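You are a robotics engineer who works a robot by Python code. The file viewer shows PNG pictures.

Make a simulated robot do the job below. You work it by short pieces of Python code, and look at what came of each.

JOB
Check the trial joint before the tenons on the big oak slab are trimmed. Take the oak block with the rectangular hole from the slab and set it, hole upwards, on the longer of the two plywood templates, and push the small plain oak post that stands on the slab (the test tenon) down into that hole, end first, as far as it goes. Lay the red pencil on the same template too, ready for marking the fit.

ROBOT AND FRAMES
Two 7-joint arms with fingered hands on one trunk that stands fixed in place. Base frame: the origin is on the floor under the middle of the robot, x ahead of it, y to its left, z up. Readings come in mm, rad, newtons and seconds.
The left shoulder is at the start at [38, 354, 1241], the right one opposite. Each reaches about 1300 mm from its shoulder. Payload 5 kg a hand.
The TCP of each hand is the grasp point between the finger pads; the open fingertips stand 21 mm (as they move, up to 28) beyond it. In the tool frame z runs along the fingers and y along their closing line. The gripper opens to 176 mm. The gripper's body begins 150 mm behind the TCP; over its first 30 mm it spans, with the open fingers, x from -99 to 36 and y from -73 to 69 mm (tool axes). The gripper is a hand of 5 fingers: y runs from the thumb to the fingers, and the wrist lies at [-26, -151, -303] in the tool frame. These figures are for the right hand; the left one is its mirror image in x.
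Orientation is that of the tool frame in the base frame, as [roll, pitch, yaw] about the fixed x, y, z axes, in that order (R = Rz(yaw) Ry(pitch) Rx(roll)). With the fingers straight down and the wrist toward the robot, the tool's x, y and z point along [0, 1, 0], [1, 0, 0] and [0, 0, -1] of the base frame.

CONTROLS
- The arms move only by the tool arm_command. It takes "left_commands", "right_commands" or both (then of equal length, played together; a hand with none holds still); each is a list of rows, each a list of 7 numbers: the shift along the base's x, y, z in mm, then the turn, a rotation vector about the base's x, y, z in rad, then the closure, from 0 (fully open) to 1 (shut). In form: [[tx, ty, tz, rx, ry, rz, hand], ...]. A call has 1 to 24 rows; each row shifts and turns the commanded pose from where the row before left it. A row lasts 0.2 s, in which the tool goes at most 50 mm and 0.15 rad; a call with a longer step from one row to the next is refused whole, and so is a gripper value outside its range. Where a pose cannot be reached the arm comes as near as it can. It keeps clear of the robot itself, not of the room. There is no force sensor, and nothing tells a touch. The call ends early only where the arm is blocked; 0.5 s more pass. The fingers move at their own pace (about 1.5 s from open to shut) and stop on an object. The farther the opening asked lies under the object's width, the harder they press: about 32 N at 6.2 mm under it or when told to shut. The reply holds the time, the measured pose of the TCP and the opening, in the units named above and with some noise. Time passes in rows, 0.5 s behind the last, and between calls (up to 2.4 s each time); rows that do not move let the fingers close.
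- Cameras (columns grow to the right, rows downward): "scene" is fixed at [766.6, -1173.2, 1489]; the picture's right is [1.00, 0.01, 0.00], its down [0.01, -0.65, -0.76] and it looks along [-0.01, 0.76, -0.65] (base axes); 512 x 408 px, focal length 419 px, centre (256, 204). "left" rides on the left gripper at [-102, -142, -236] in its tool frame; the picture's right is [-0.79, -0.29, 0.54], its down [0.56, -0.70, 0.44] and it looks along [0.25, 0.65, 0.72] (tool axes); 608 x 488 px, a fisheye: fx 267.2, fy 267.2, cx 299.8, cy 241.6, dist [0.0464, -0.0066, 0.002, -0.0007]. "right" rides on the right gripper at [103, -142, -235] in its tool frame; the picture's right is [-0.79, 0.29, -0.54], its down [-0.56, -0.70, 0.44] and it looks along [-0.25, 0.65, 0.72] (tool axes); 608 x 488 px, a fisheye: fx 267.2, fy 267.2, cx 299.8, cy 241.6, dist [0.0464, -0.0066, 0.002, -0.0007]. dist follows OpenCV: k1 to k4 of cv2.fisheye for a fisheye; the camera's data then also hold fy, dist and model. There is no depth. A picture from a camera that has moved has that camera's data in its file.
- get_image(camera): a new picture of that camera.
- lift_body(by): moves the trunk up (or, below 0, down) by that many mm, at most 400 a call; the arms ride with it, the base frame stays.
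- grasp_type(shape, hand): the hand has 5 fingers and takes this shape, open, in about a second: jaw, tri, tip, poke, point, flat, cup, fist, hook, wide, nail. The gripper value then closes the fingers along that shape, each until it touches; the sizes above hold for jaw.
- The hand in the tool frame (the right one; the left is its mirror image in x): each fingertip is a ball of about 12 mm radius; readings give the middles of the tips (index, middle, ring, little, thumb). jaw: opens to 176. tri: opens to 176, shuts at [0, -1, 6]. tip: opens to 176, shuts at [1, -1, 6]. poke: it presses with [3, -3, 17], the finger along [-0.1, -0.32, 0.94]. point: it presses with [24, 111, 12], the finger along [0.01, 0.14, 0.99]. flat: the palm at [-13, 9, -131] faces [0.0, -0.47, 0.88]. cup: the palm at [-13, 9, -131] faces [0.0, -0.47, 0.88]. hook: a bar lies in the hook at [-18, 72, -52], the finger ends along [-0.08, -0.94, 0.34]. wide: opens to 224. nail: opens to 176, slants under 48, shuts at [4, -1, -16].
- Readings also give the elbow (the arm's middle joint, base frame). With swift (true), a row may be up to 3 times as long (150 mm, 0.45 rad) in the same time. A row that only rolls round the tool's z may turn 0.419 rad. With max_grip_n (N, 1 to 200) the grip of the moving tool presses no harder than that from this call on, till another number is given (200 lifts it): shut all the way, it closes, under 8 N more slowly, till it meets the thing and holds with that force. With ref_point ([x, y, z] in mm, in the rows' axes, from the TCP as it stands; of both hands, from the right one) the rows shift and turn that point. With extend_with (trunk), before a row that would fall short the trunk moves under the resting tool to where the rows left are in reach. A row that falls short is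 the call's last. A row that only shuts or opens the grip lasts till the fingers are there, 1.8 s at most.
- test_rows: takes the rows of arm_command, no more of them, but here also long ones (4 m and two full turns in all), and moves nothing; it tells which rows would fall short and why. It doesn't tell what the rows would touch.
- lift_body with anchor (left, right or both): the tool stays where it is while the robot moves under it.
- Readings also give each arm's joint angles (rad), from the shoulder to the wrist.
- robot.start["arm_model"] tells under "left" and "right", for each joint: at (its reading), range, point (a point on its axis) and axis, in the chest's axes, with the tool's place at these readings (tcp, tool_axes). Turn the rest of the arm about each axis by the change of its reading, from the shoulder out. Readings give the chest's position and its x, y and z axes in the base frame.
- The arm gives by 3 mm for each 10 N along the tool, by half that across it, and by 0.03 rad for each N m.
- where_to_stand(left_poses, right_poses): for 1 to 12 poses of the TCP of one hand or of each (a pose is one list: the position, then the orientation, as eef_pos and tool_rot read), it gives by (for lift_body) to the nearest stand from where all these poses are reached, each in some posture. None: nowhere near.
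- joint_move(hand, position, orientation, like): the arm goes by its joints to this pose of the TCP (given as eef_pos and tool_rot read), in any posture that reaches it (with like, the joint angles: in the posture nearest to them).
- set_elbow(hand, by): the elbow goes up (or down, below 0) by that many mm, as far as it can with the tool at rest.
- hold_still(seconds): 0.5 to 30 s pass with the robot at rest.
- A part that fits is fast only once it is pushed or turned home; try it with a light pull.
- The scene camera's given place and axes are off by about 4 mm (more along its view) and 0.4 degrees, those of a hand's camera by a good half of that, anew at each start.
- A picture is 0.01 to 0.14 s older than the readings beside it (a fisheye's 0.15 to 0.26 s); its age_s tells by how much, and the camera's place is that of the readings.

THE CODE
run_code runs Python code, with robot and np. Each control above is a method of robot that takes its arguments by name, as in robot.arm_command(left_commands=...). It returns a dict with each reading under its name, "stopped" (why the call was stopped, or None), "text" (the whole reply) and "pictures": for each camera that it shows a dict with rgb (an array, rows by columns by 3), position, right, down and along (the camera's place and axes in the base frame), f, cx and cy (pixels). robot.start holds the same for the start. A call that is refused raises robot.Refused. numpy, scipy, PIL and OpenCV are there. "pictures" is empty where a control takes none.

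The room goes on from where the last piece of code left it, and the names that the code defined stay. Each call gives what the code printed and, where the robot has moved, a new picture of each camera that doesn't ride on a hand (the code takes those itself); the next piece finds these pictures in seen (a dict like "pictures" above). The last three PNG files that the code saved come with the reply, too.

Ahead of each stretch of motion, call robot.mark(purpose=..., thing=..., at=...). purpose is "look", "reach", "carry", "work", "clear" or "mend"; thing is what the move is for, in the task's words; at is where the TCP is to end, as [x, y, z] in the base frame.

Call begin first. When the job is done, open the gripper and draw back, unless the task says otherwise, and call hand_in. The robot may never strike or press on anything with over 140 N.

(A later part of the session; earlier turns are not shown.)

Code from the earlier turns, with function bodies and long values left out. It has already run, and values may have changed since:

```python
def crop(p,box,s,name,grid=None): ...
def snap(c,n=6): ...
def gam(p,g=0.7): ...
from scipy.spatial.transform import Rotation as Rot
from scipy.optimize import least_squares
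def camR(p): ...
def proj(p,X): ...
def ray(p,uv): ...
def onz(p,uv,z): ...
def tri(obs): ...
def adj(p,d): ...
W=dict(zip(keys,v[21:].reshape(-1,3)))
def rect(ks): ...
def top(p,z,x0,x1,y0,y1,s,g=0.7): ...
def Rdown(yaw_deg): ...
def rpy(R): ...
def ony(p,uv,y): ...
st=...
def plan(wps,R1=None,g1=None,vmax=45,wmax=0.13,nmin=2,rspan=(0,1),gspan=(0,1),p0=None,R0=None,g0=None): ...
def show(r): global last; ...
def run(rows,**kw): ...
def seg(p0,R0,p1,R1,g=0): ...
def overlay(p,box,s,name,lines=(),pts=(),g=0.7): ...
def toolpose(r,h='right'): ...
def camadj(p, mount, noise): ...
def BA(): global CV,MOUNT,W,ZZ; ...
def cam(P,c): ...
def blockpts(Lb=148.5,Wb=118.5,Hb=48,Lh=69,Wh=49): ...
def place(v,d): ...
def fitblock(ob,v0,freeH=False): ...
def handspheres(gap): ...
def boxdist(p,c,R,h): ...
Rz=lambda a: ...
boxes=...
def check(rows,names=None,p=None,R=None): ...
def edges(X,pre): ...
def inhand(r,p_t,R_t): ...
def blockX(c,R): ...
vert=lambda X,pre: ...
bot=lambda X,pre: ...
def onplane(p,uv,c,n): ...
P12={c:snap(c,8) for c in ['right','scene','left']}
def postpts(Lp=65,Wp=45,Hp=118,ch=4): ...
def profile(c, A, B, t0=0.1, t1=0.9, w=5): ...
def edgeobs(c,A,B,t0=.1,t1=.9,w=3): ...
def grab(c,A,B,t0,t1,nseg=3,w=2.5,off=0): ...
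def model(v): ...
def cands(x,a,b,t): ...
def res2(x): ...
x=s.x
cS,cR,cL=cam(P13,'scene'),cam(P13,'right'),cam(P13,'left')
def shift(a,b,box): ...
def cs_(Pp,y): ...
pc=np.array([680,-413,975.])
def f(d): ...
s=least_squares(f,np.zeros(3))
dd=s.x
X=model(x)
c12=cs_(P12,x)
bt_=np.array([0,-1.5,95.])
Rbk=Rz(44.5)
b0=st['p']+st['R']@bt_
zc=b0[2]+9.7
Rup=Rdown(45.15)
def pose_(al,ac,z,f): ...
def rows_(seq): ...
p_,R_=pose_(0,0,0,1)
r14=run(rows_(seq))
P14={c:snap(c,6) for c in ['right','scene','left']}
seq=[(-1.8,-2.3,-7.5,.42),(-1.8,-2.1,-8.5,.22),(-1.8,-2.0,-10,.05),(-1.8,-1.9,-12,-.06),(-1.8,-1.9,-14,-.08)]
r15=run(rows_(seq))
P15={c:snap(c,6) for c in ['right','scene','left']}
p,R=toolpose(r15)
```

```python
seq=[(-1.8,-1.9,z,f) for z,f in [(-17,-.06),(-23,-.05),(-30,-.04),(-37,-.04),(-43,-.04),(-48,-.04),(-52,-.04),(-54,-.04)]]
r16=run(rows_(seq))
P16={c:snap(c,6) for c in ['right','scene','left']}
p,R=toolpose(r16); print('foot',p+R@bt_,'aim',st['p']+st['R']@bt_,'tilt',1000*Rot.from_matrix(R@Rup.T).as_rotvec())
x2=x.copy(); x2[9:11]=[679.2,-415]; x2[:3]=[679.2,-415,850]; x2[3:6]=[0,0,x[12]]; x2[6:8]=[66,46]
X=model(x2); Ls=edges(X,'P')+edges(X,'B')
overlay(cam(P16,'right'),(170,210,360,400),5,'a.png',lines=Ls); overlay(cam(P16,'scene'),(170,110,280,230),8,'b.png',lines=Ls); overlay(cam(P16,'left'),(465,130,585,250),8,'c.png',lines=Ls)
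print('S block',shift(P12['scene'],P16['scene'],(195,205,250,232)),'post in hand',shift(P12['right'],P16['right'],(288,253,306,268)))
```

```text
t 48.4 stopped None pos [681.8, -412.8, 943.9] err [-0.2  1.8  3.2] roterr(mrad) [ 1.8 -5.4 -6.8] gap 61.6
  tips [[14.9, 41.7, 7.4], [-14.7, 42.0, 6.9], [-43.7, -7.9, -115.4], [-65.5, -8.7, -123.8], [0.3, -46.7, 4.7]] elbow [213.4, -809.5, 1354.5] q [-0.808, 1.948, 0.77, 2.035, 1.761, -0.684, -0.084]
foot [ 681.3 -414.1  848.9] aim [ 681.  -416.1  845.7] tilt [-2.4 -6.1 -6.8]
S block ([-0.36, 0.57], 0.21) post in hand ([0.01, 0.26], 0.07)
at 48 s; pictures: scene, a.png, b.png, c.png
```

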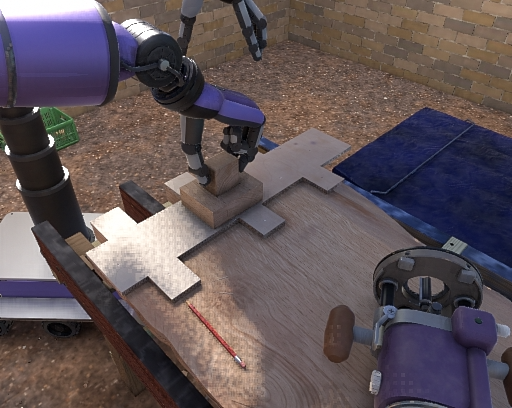

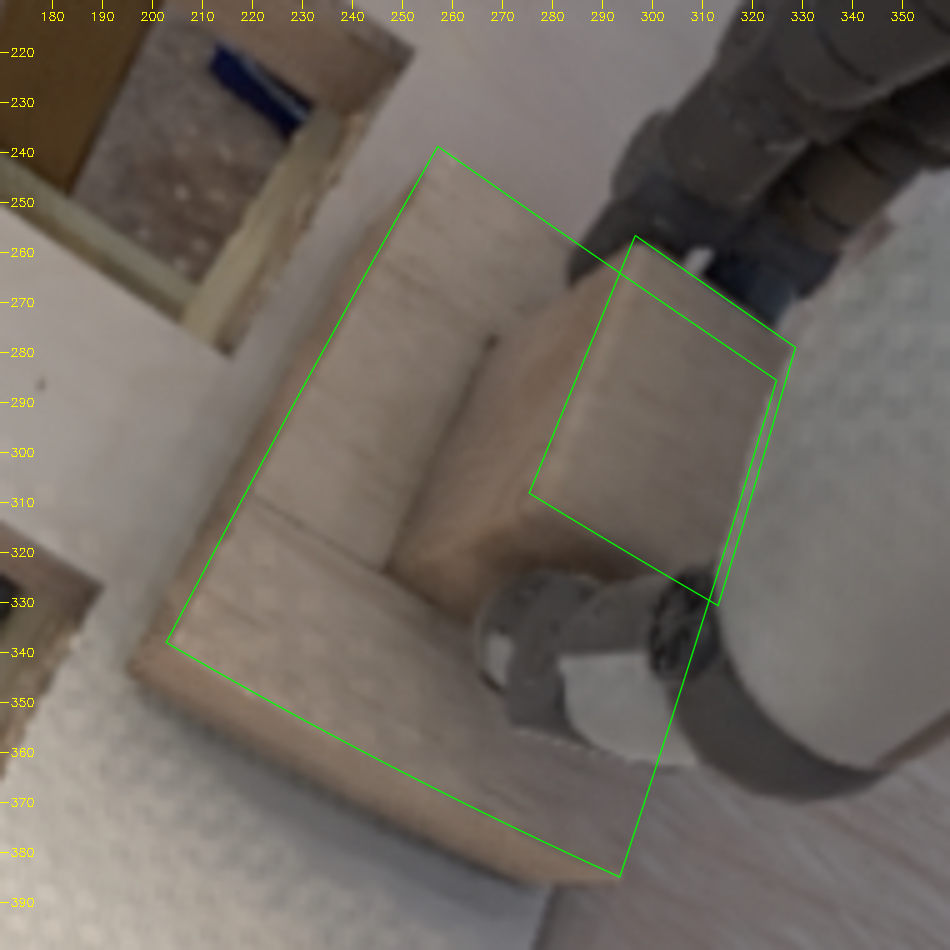

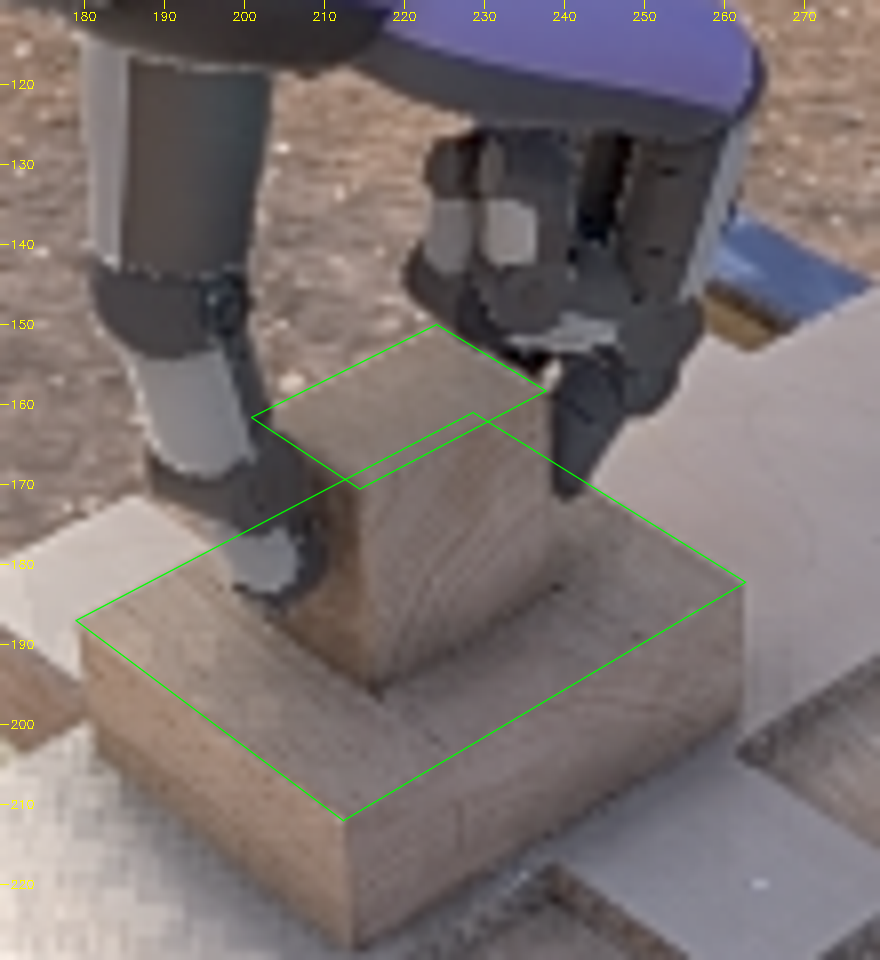

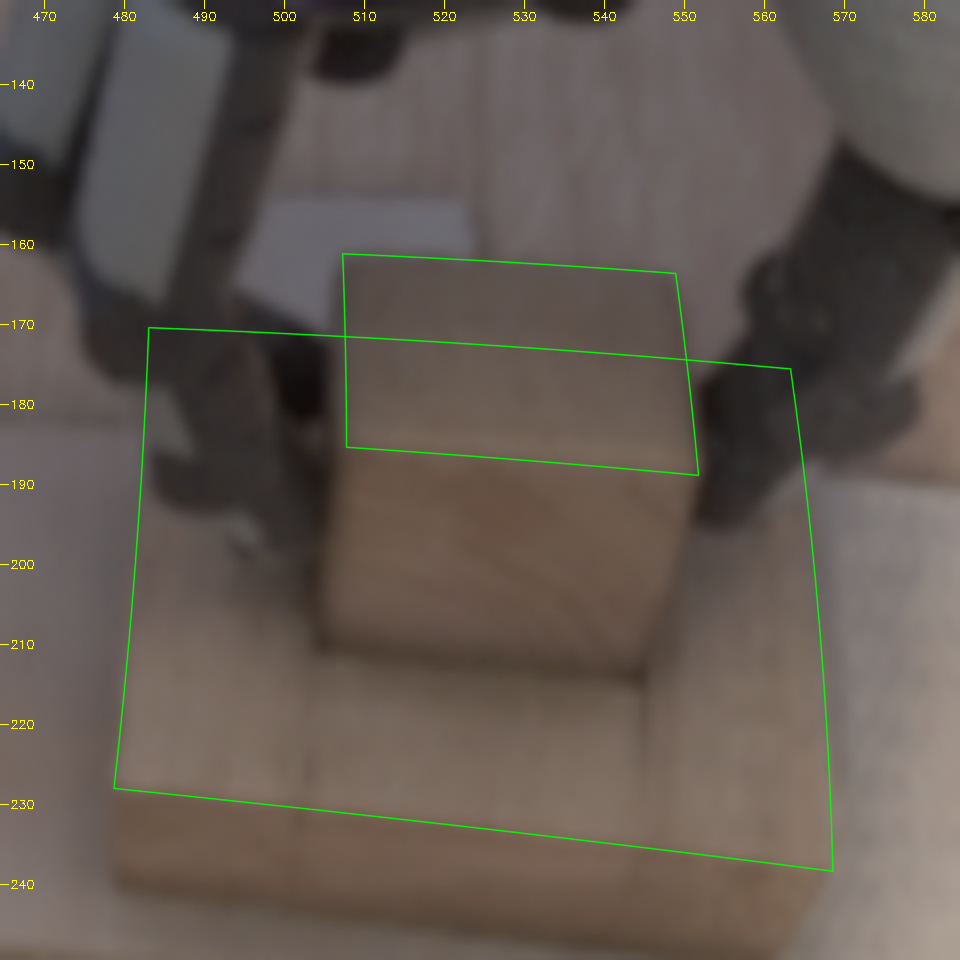

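```python
A_,B_=W['cone'].copy(),W['ferr'].copy()
def redline(c,A,B):
    out=[]
    for t0 in np.arange(.08,.9,.12):
        o,g,u,n,vv=profile(c,A,B,t0,t0+.1,7)
        red=vv[:,0]/vv.sum(1); base=np.linspace(red[:12].mean(),red[-12:].mean(),len(red)); w=np.maximum(red-base,0); 
        if w.max()<0.04: continue
        half=w>w.max()/2; w2=np.maximum(w-.3*w.max(),0); oc=(o*w2).sum()/w2.sum()
        um=proj(c,A+(B-A)*(t0+.05))[0]; out.append((t0+.05,um+oc*n[20],n[20],half.sum()*.1))
    return out
vs=['S','R0','R1','R2','R8']
Ls_={n:redline(CV[n],A_,B_) for n in vs}
for n in vs: print(n,len(Ls_[n]),'width mm',np.mean([q[3] for q in Ls_[n]])*np.linalg.norm(CV[n]['position']-(A_+B_)/2)/CV[n]['f'])
dv=(B_-A_)/np.linalg.norm(B_-A_); nv=np.array([-dv[1],dv[0],0])
def res(y):
    A=A_+nv*y[0]; B=B_+nv*y[1]; A[2]=B[2]=y[2]
    return np.array([(proj(CV[n],A+(B-A)*t)[0]-u)@nn for n in vs for t,u,nn,w in Ls_[n]])
s=least_squares(res,[0,0,843]); print(s.x,np.sqrt(np.mean(s.fun**2)))
PA=A_+nv*s.x[0]; PB=B_+nv*s.x[1]; PA[2]=PB[2]=s.x[2]; dv=(PB-PA)/np.linalg.norm(PB-PA); print(PA,PB,np.degrees(np.arctan2(dv[1],dv[0])))
tipP=onz(CV['R2'],(104,382),s.x[2]); endP=onz(CV['R2'],(268.5,469.3),s.x[2]); print(tipP,endP,np.linalg.norm(endP-tipP))
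pm=PA+dv*(((tipP+endP)/2-PA)@dv+4); print('middle',pm)
boxes['post']=(np.array([679.2,-415,909]),Rz(44.5),np.array([35,25,59])); boxes['block']=(np.array([679.2,-415,875]),Rz(44.5),np.array([75,60,25]))
yawP=np.degrees(np.arctan2(dv[1],dv[0]))+90
rowsP=plan([st['p']+[0,0,95],(688,-700,1030),(pm[0]+2,pm[1]-2,905)],Rdown(yawP),g0=.35,g1=.2,vmax=45,p0=st['p']+[0,0,3]); check(rowsP,p=st['p']+[0,0,3])
print(robot.test_rows(right_commands=rowsP.tolist())['text'])
```

```text
S 7 width mm 3.621648767840362
R0 7 width mm 6.947403126114292
R1 7 width mm 6.747462978169184
R2 7 width mm 6.1755076323962115
R8 7 width mm 6.704588962143997
[  0.6   0.5 840.8] 0.2501434437487906
[ 639.8 -704.5  840.8] [ 728.7 -806.1  840.8] -48.80734334990787
[ 629.5 -692.6  840.8] [ 745.7 -827.4  840.8] 178.06878585856697
middle [ 690.7 -762.6  840.8]
13 rows; clearance {'post': (15.7, 0), 'block': (28.2, 0), 'templ': (77.2, 0), 'router': (136.0, 10)}
every row is in reach
right fingertips at the last pose, as now bent (base frame): [[714.0, -725.0, 894.0], [734.0, -748.0, 894.0], [715.0, -803.0, 1016.0], [728.0, -819.0, 1025.0], [657.0, -795.0, 896.0]]
at 48 s; pictures: scene
```

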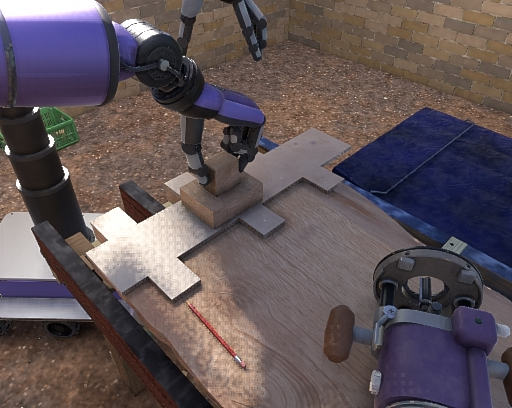

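```python
robot.mark(purpose="clear",thing="small plain oak post (test tenon)",at=[682,-414,1010])
r=run([[0,0,2.5,0,0,0,1.0],[0,0,0,0,0,0,0.35]])
Rn=Rdown(yawP); pn=pm-4*Rn[:,0]+1*Rn[:,1]
robot.mark(purpose="reach",thing="red pencil",at=[round(pn[0]),round(pn[1]),838])
r17=run(plan([st['p']+[0,0,100],(692,-740,1035),(pn[0],pn[1],905)],Rn,g1=0.1,vmax=45))
r17=robot.grasp_type(shape='nail',hand='right'); show(r17); st['g']=0.0
P17={c:snap(c,5) for c in ['right','scene','left']}
overlay(cam(P17,'right'),(0,0,608,488),2,'a.png',lines=[(tipP,endP)],pts=[W[k] for k in W if k[0]=='T'])
overlay(cam(P17,'left'),(465,130,585,260),8,'c.png',lines=Ls)
print(r17['text'])
```

```text
t 50.3 stopped None pos [681.2, -414.9, 942.9] err [-0.8 -0.3 -0.3] roterr(mrad) [-1.9 -0.3 -2.8] gap 115.3
  tips [[15.1, 68.9, 5.9], [-15.0, 68.9, 7.0], [-44.3, -10.8, -98.0], [-63.7, -13.0, -110.0], [-0.3, -72.3, 4.9]] elbow [215.6, -810.9, 1355.9] q [-0.81, 1.95, 0.77, 2.033, 1.766, -0.686, -0.089]
t 54.1 stopped None pos [693.0, -764.9, 903.6] err [-1.1  0.1 -1.4] roterr(mrad) [ 0.3 -1.9 -2.7] gap 158.8
  tips [[14.4, 91.6, 8.0], [-15.7, 90.4, 7.0], [-43.9, -13.0, -96.8], [-63.1, -13.6, -109.0], [0.1, -92.5, 4.6]] elbow [125.1, -845.5, 1277.7] q [-0.871, 1.696, 0.784, 1.482, 2.166, -0.953, -0.92]
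t 55.0 stopped None pos [693.1, -764.9, 903.8] err [-1.   0.1 -1.2] roterr(mrad) [ 0.3 -1.9 -2.7] gap 166.4
  tips [[0.2, 99.0, 5.0], [-15.9, -5.8, -80.0], [-43.9, -13.0, -96.8], [-63.1, -13.6, -109.0], [0.6, -101.6, 2.7]] elbow [125.1, -845.5, 1277.7] q [-0.871, 1.695, 0.784, 1.484, 2.166, -0.953, -0.92]
time_s: 55.0
left_eef_pos: [658.0, -74.1, 1075.7]
left_tool_rot: [-3.141, -0.002, 1.57]
left_finger_gap: 175.6
left_shape: jaw
left_fingertips: [[-10.6, 99.8, 5.9], [19.3, 100.0, 7.5], [47.5, 100.4, 0.2], [75.0, 98.3, -31.6], [0.6, -101.3, 3.8]]
left_joint angles: [1.489, 0.099, -1.143, 1.901, 0.824, -2.03, 1.436]
left_elbow: [530.8, 370.2, 1193.2]
right_eef_pos: [693.1, -764.9, 903.8]
right_tool_rot: [3.14, 0.001, 2.287]
right_finger_gap: 166.4
right_shape: nail
right_fingertips: [[0.2, 99.0, 5.0], [-15.9, -5.8, -80.0], [-43.9, -13.0, -96.8], [-63.1, -13.6, -109.0], [0.6, -101.6, 2.7]]
right_joint angles: [-0.871, 1.695, 0.784, 1.484, 2.166, -0.953, -0.92]
right_elbow: [125.1, -845.5, 1277.7]
trunk travel left (down, up): [-408.0, 393.0]
chest position: [34.1, -1.1, 1249.7]
chest axes: [[0.9968, 0.0, -0.0801], [0.0, 1.0, 0.0002], [0.0801, -0.0001, 0.9968]]
at 56 s; pictures: scene, a.png, c.png
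```

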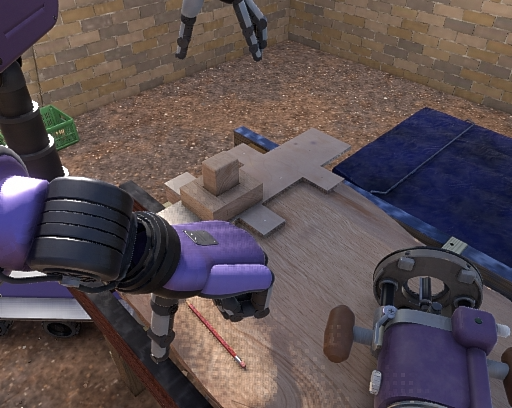

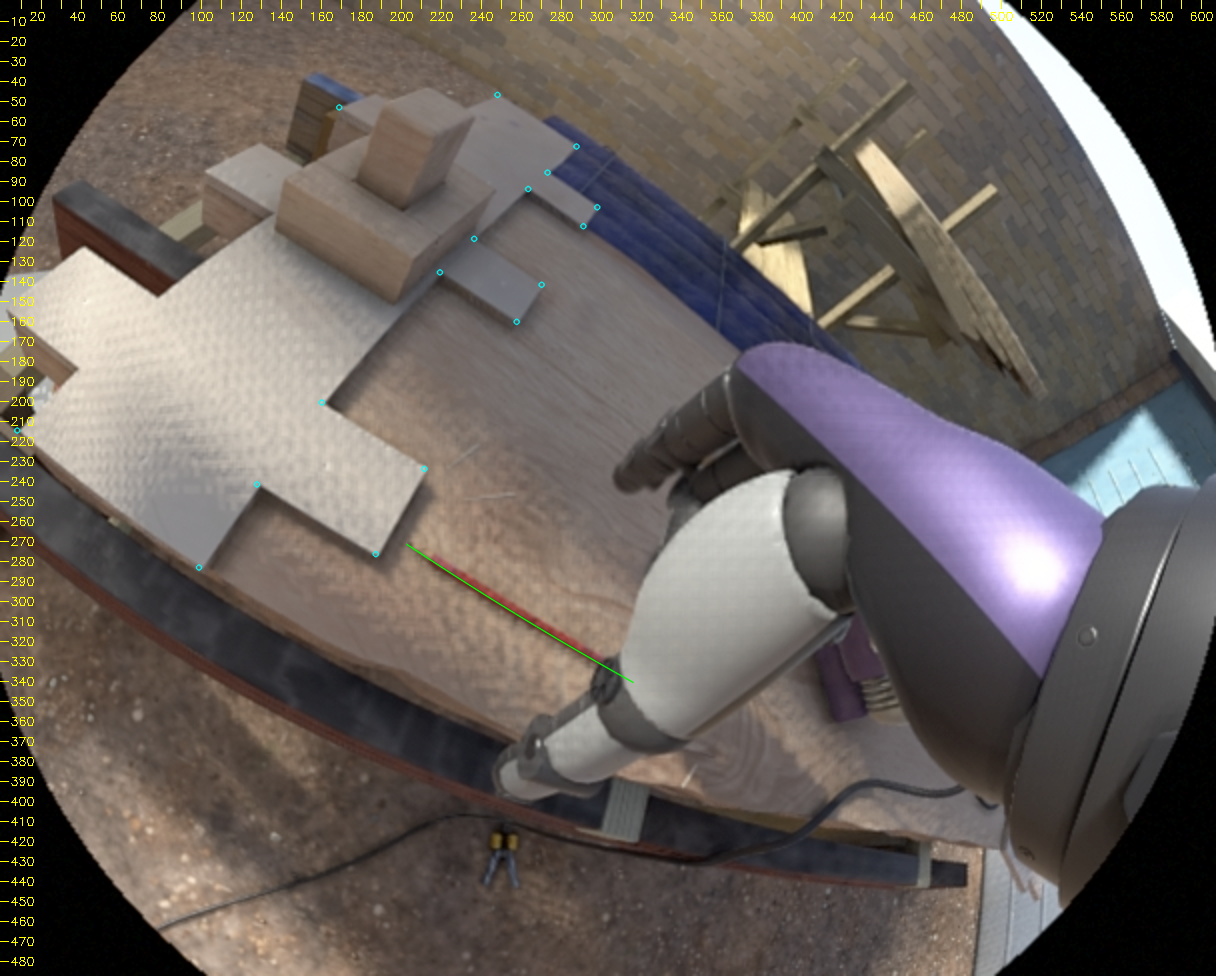

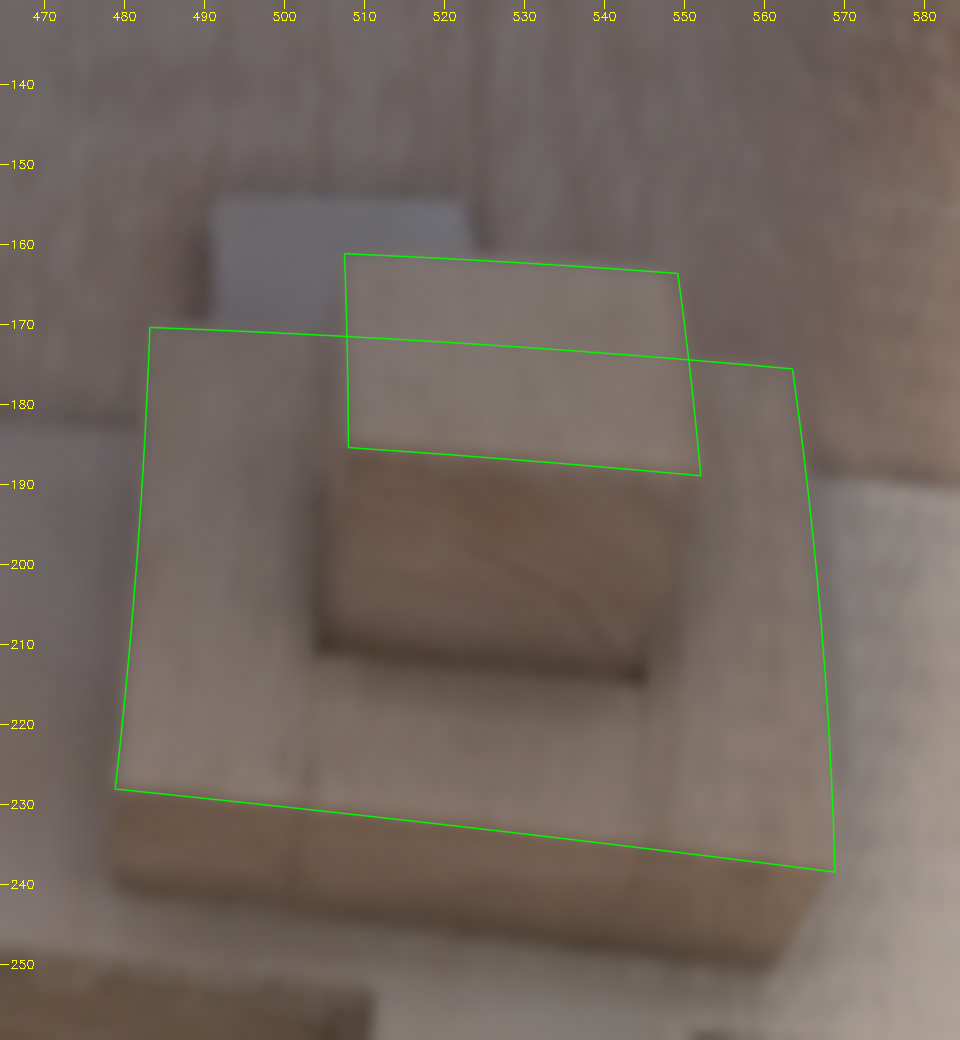

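```python
rows=plan([(pn[0]+.5,pn[1],866)],g1=0.9,vmax=7,gspan=(0,.6),nmin=8); print(rows[:,[2,6]].T*[[1],[10]])
r18=run(rows)
P18={c:snap(c,6) for c in ['right','scene']}
p,R=toolpose(r18); tips=[p+R@t for t in r18['right_fingertips']]; print(tips[0],tips[4])
overlay(cam(P18,'right'),(190,220,350,360),7,'a.png',lines=[(tipP,endP)],pts=[W[k] for k in W if k[0]=='T']+[tips[0],tips[4]])
overlay(cam(P18,'scene'),(150,270,270,380),9,'b.png',lines=[(tipP,endP)],pts=[W[k] for k in W if k[0]=='T']+[tips[0],tips[4]])
```

```text
[[-1.7 -4.7 -6.4 -6.7 -6.7 -6.4 -4.7 -1.7]
 [ 0.1  1.7  5.2  8.3  9.   9.   9.   9. ]]
t 60.4 stopped None pos [695.6, -763.2, 866.1] err [1.  1.8 0.1] roterr(mrad) [ 1.8 -0.5 -2.7] gap 55.5
  tips [[2.4, 36.5, -9.3], [-14.7, -6.2, -81.5], [-43.9, -13.0, -96.8], [-63.1, -13.6, -109.0], [0.9, -43.2, -3.9]] elbow [132.4, -844.8, 1288.6] q [-0.845, 1.731, 0.649, 1.466, 2.255, -0.867, -0.997]
[ 721.6 -737.4  875.5] [ 662.4 -790.9  869.9]
at 61 s; pictures: scene, a.png, b.png
```

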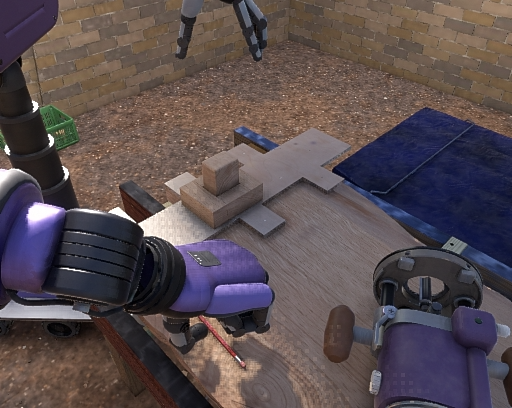

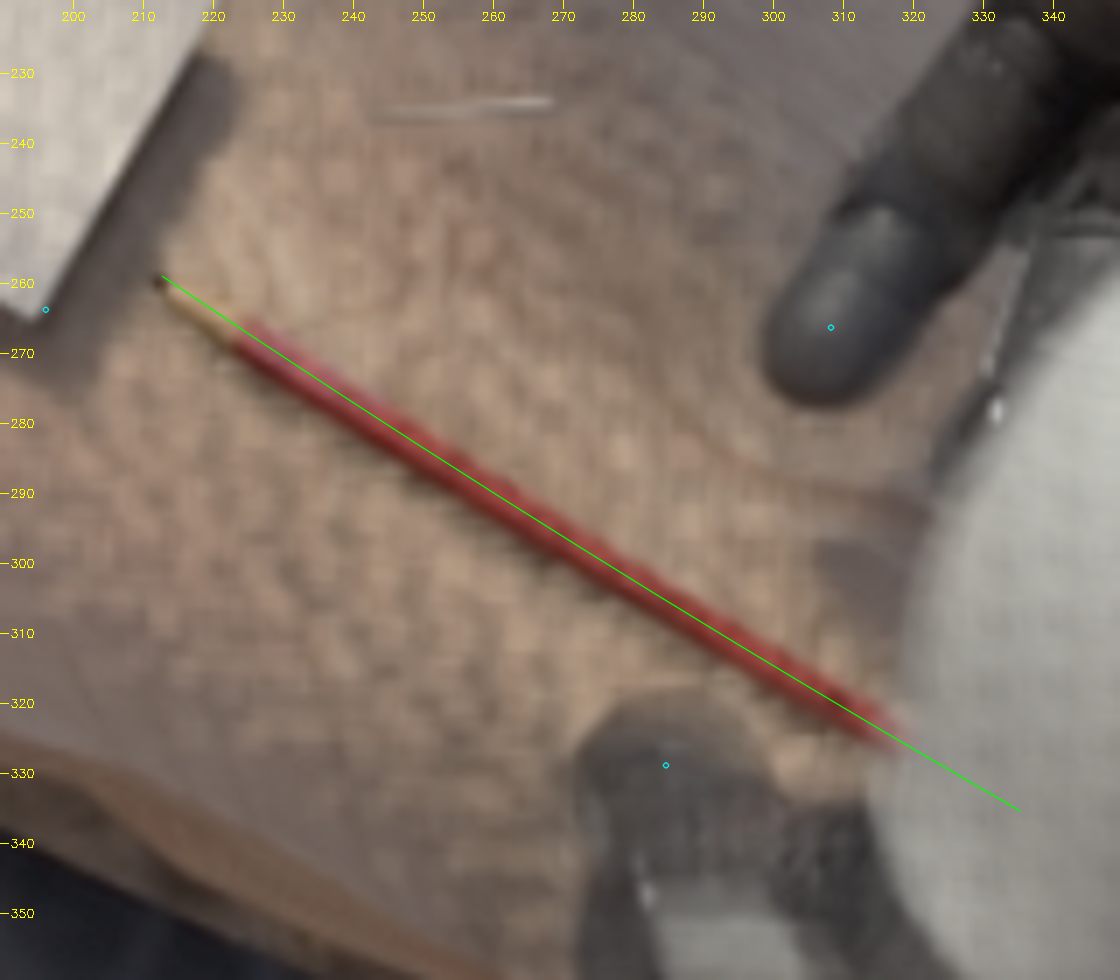

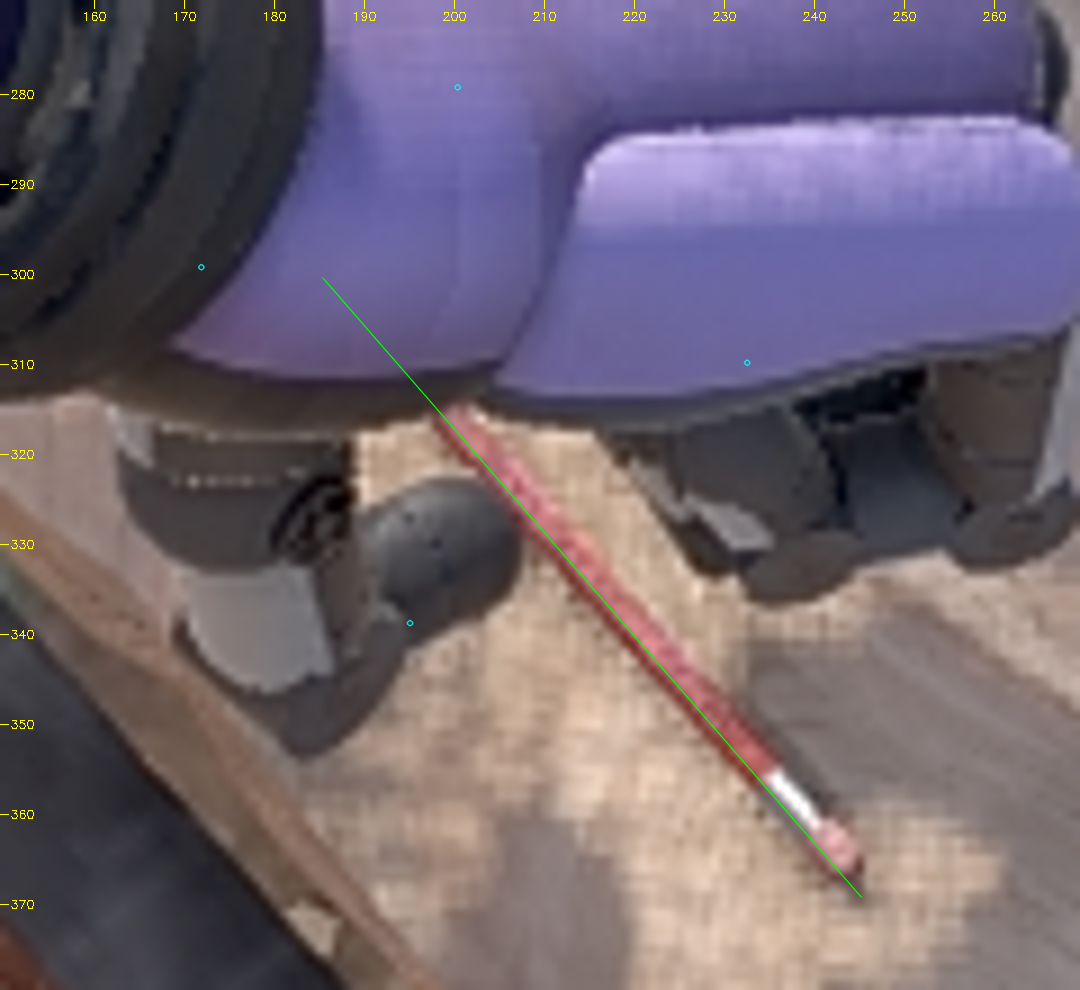

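```python
r18=robot.hold_still(seconds=0.5); show(r18)
P18={c:snap(c,6) for c in ['right','scene','left']}
p,R=toolpose(r18); tips=[p+R@t for t in r18['right_fingertips']]; print(tips[0],tips[4],'pencil in tool',R.T@(pm-p))
overlay(cam(P18,'right'),(220,220,380,380),7,'a.png',lines=[(tipP,endP)],pts=[W[k] for k in W if k[0]=='T']+[tips[0],tips[4]])
overlay(cam(P18,'scene'),(150,270,270,380),9,'b.png',lines=[(tipP,endP)],pts=[W[k] for k in W if k[0]=='T']+[tips[0],tips[4]])
```

```text
t 61.6 stopped None pos [695.6, -763.2, 865.9] err [ 1.   1.8 -0.1] roterr(mrad) [ 0.3 -1.9 -2.7] gap 19.9
  tips [[5.0, 19.7, -14.9], [-14.9, -6.8, -83.4], [-43.9, -13.0, -96.8], [-63.9, -13.9, -107.6], [2.9, -24.3, -17.4]] elbow [132.4, -844.8, 1288.6] q [-0.845, 1.73, 0.649, 1.466, 2.253, -0.866, -0.997]
[ 707.1 -746.5  880.8] [ 675.3 -777.   883.3] pencil in tool [ 3.7 -3.4 25.1]
at 62 s; pictures: scene, a.png, b.png
```

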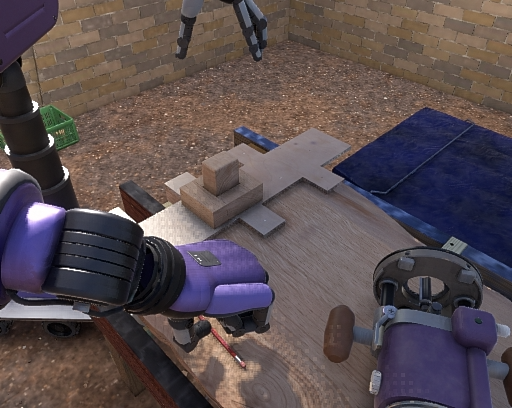

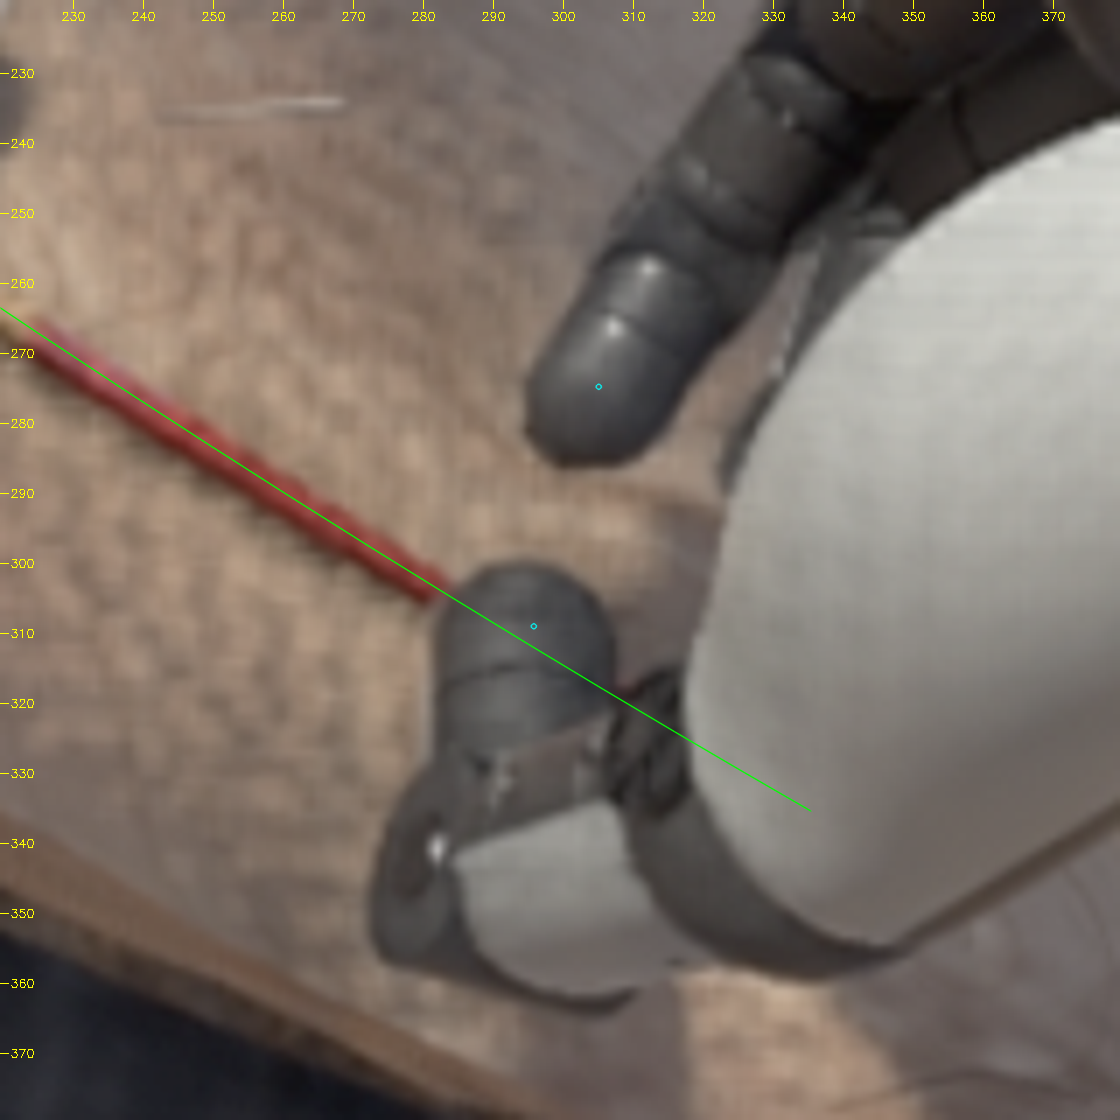

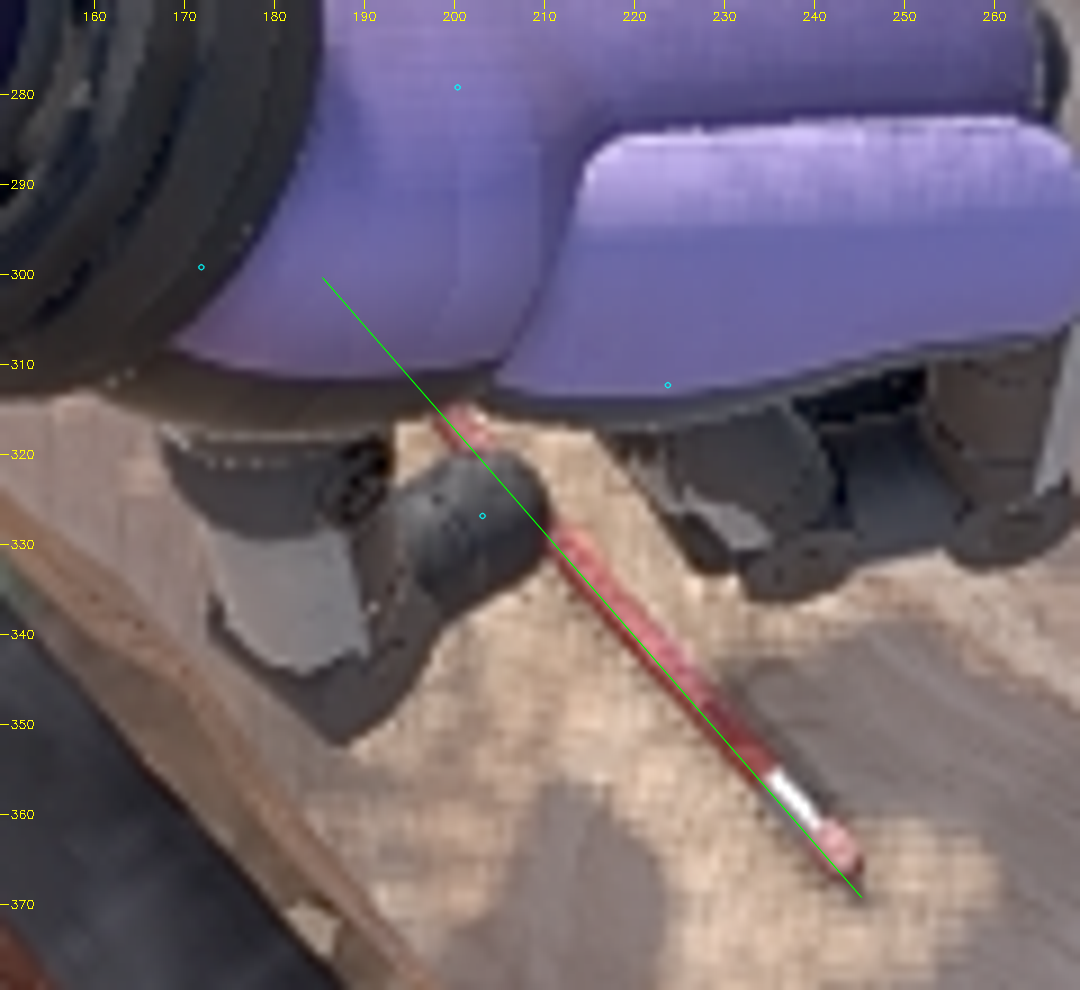

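```python
r19=run(plan([(st['p'][0],st['p'][1],835.5)],vmax=7))
P19={c:snap(c,6) for c in ['right','scene']}
p,R=toolpose(r19); tips=[p+R@t for t in r19['right_fingertips']]; print(tips[0],tips[4],'pencil in tool',R.T@(pm-p),P19['right']['position'][2]-234.6)
overlay(cam(P19,'right'),(250,240,350,350),10,'a.png',pts=[tips[0],tips[4]],g=.5)
overlay(cam(P19,'scene'),(170,300,260,380),12,'b.png',pts=[tips[0],tips[4]],g=.6)
```

```text
t 63.5 stopped None pos [695.2, -763.4, 835.7] err [0.6 1.6 0.2] roterr(mrad) [ 4.5 -2.1 -1.7] gap 16.6
  tips [[5.2, 20.7, -14.5], [-14.9, -7.2, -82.0], [-43.9, -13.0, -96.8], [-63.0, -15.2, -108.2], [2.4, -23.4, -16.8]] elbow [143.0, -840.7, 1285.8] q [-0.908, 1.747, 0.644, 1.452, 2.306, -0.815, -1.051]
[ 707.4 -745.9  850.3] [ 676.  -777.   852.4] pencil in tool [ 3.6 -2.9 -5.1] 835.6999999999999
at 63 s; pictures: scene, a.png, b.png
```

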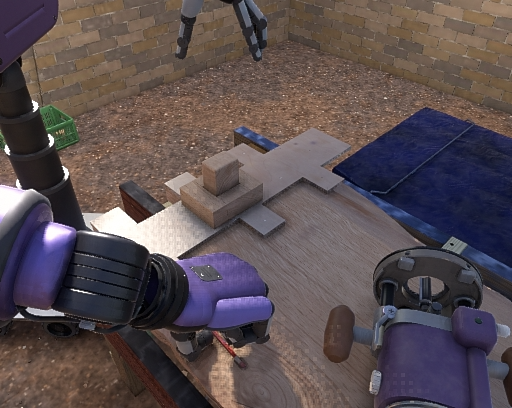

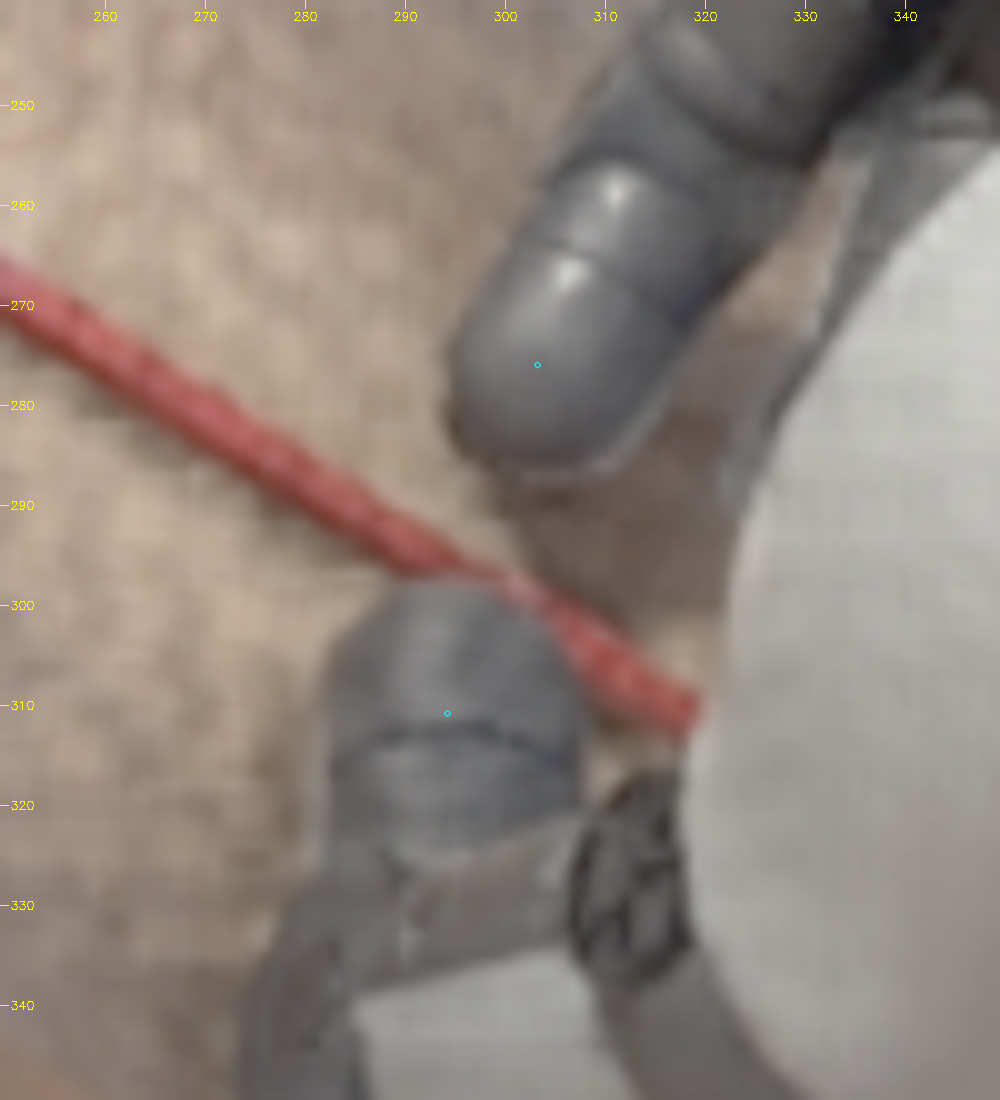

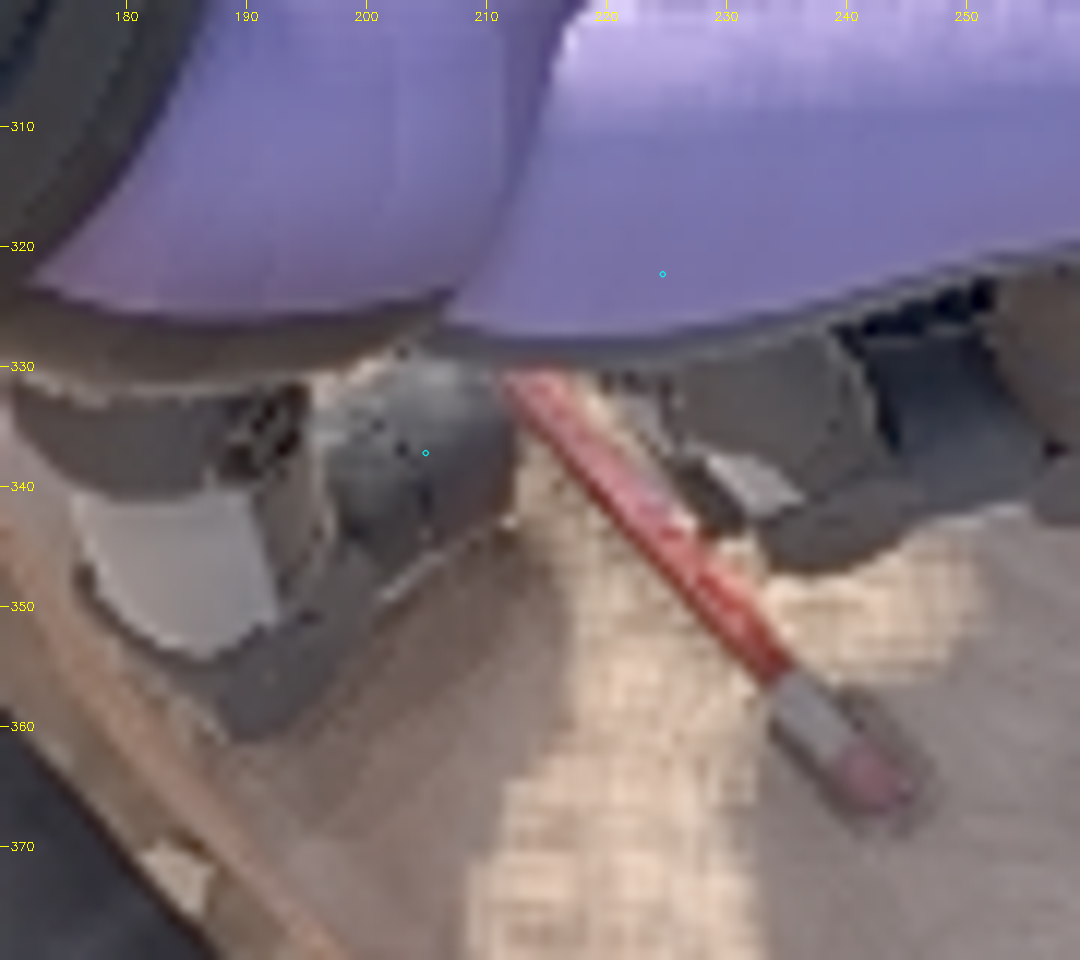

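```python
r20=run([[0,0,-1.8,0,0,0,.9],[0,0,-1.2,0,0,0,.9]])
P20={c:snap(c,6) for c in ['right','scene']}
print('cam z',P20['right']['position'][2]-234.6)
print('scene shift of palm',shift(P19['scene'],P20['scene'],(190,265,235,290)),'thumb',shift(P19['scene'],P20['scene'],(178,338,200,358)))
print('hand cam: index',shift(P19['right'],P20['right'],(296,255,322,286)),'thumb',shift(P19['right'],P20['right'],(282,305,305,345)),'slab',shift(P19['right'],P20['right'],(170,200,240,280)))
overlay(cam(P20,'right'),(250,240,350,350),10,'a.png',g=.5)
overlay(cam(P20,'scene'),(170,300,260,380),12,'b.png',g=.6)
```

```text
t 64.1 stopped None pos [695.5, -763.1, 835.4] err [0.9 1.9 2.9] roterr(mrad) [ 5.7 -6.5 -1.7] gap 17.6
  tips [[4.3, 19.1, -14.1], [-14.9, -7.2, -82.0], [-43.9, -13.0, -96.8], [-63.0, -15.2, -108.2], [2.9, -23.2, -16.5]] elbow [143.2, -842.6, 1287.1] q [-0.913, 1.747, 0.646, 1.449, 2.314, -0.812, -1.058]
cam z 835.6999999999999
scene shift of palm ([-0.38, 0.1], 0.45) thumb ([0.06, -0.05], 0.11)
hand cam: index ([0.21, 0.38], 0.11) thumb ([-0.08, -0.19], 0.11) slab ([0.21, 0.11], 0.04)
at 64 s; pictures: scene, a.png, b.png
```

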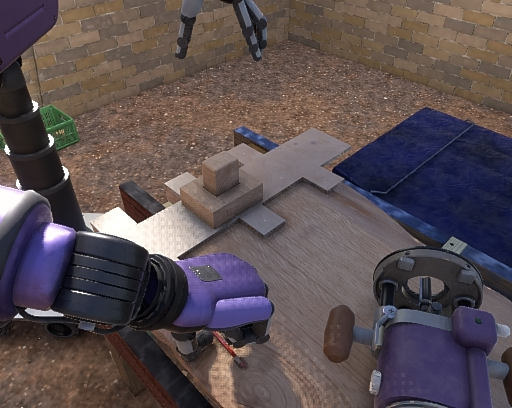

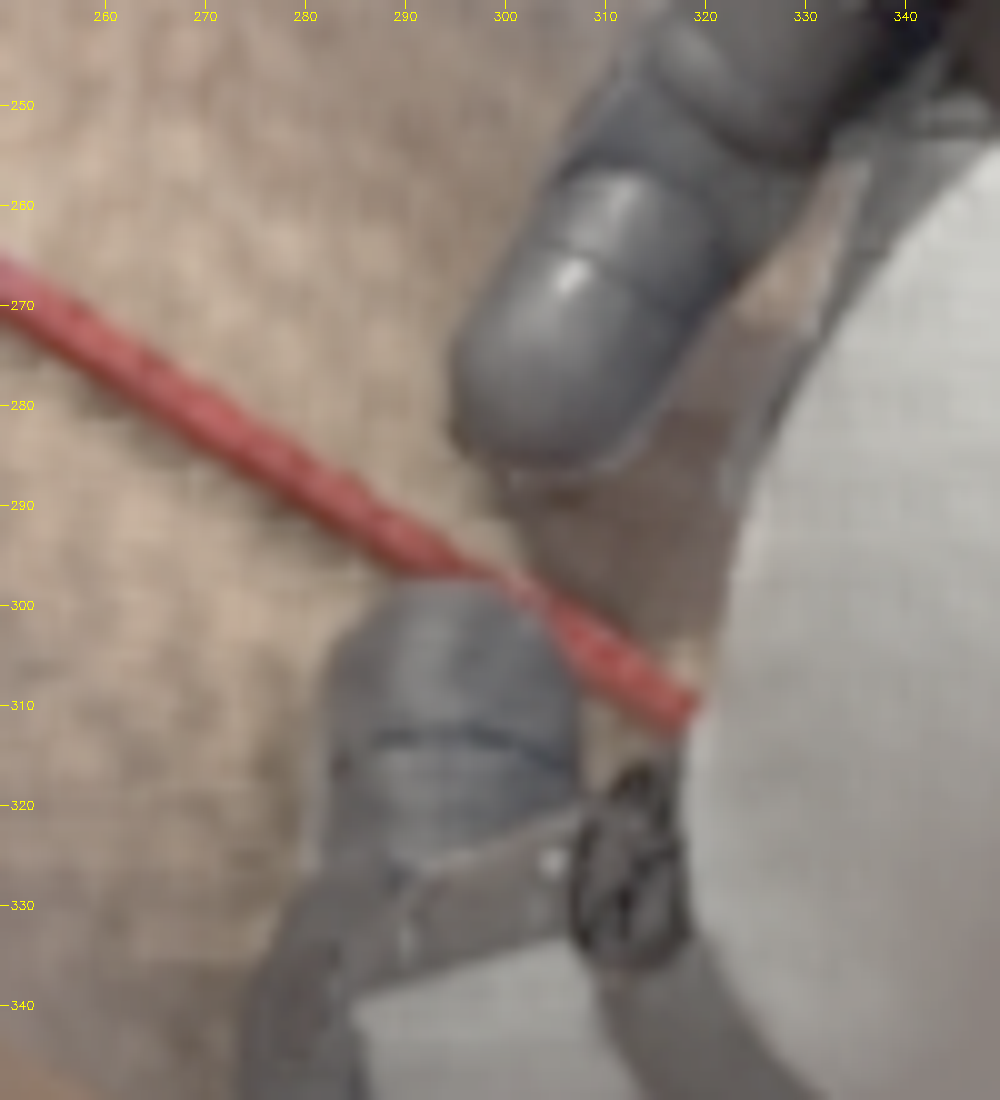

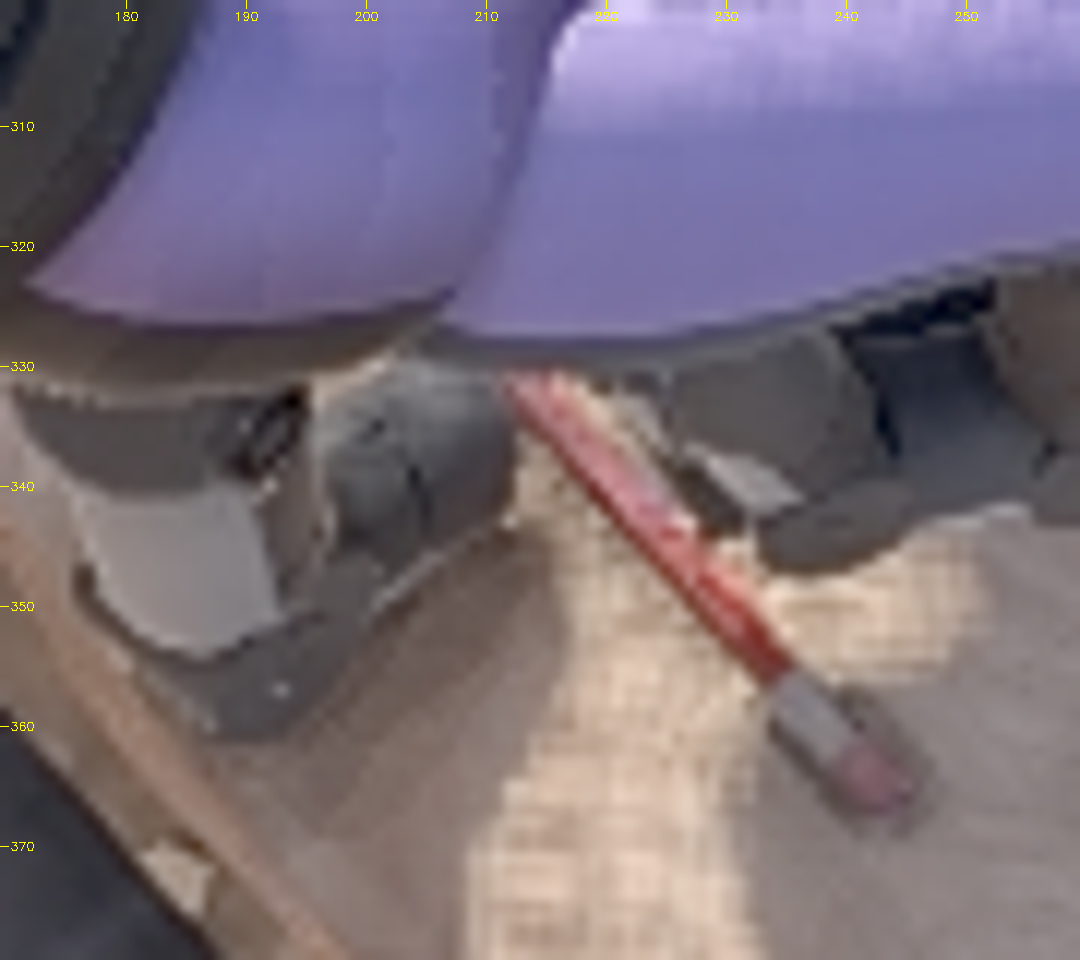

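```python
r21=run([[0,0,2.3,0,0,0,.9],[0,0,0,0,0,0,1.0]],max_grip_n=5)
P21={c:snap(c,4) for c in ['right','scene']}
overlay(cam(P21,'right'),(200,220,360,360),7,'a.png',g=.5)
overlay(cam(P21,'scene'),(170,300,260,380),12,'b.png',g=.6)
```

```text
t 65.9 stopped None pos [695.3, -763.9, 835.5] err [0.7 1.1 0.7] roterr(mrad) [ 3.8 -2.8 -1.7] gap 0.7
  tips [[6.1, 12.0, -15.2], [-14.7, -6.5, -92.1], [-42.4, -12.3, -105.2], [-62.5, -11.8, -116.2], [2.9, -13.9, -16.7]] elbow [143.9, -840.3, 1285.1] q [-0.908, 1.747, 0.644, 1.45, 2.307, -0.813, -1.051]
at 66 s; pictures: scene, a.png, b.png
```

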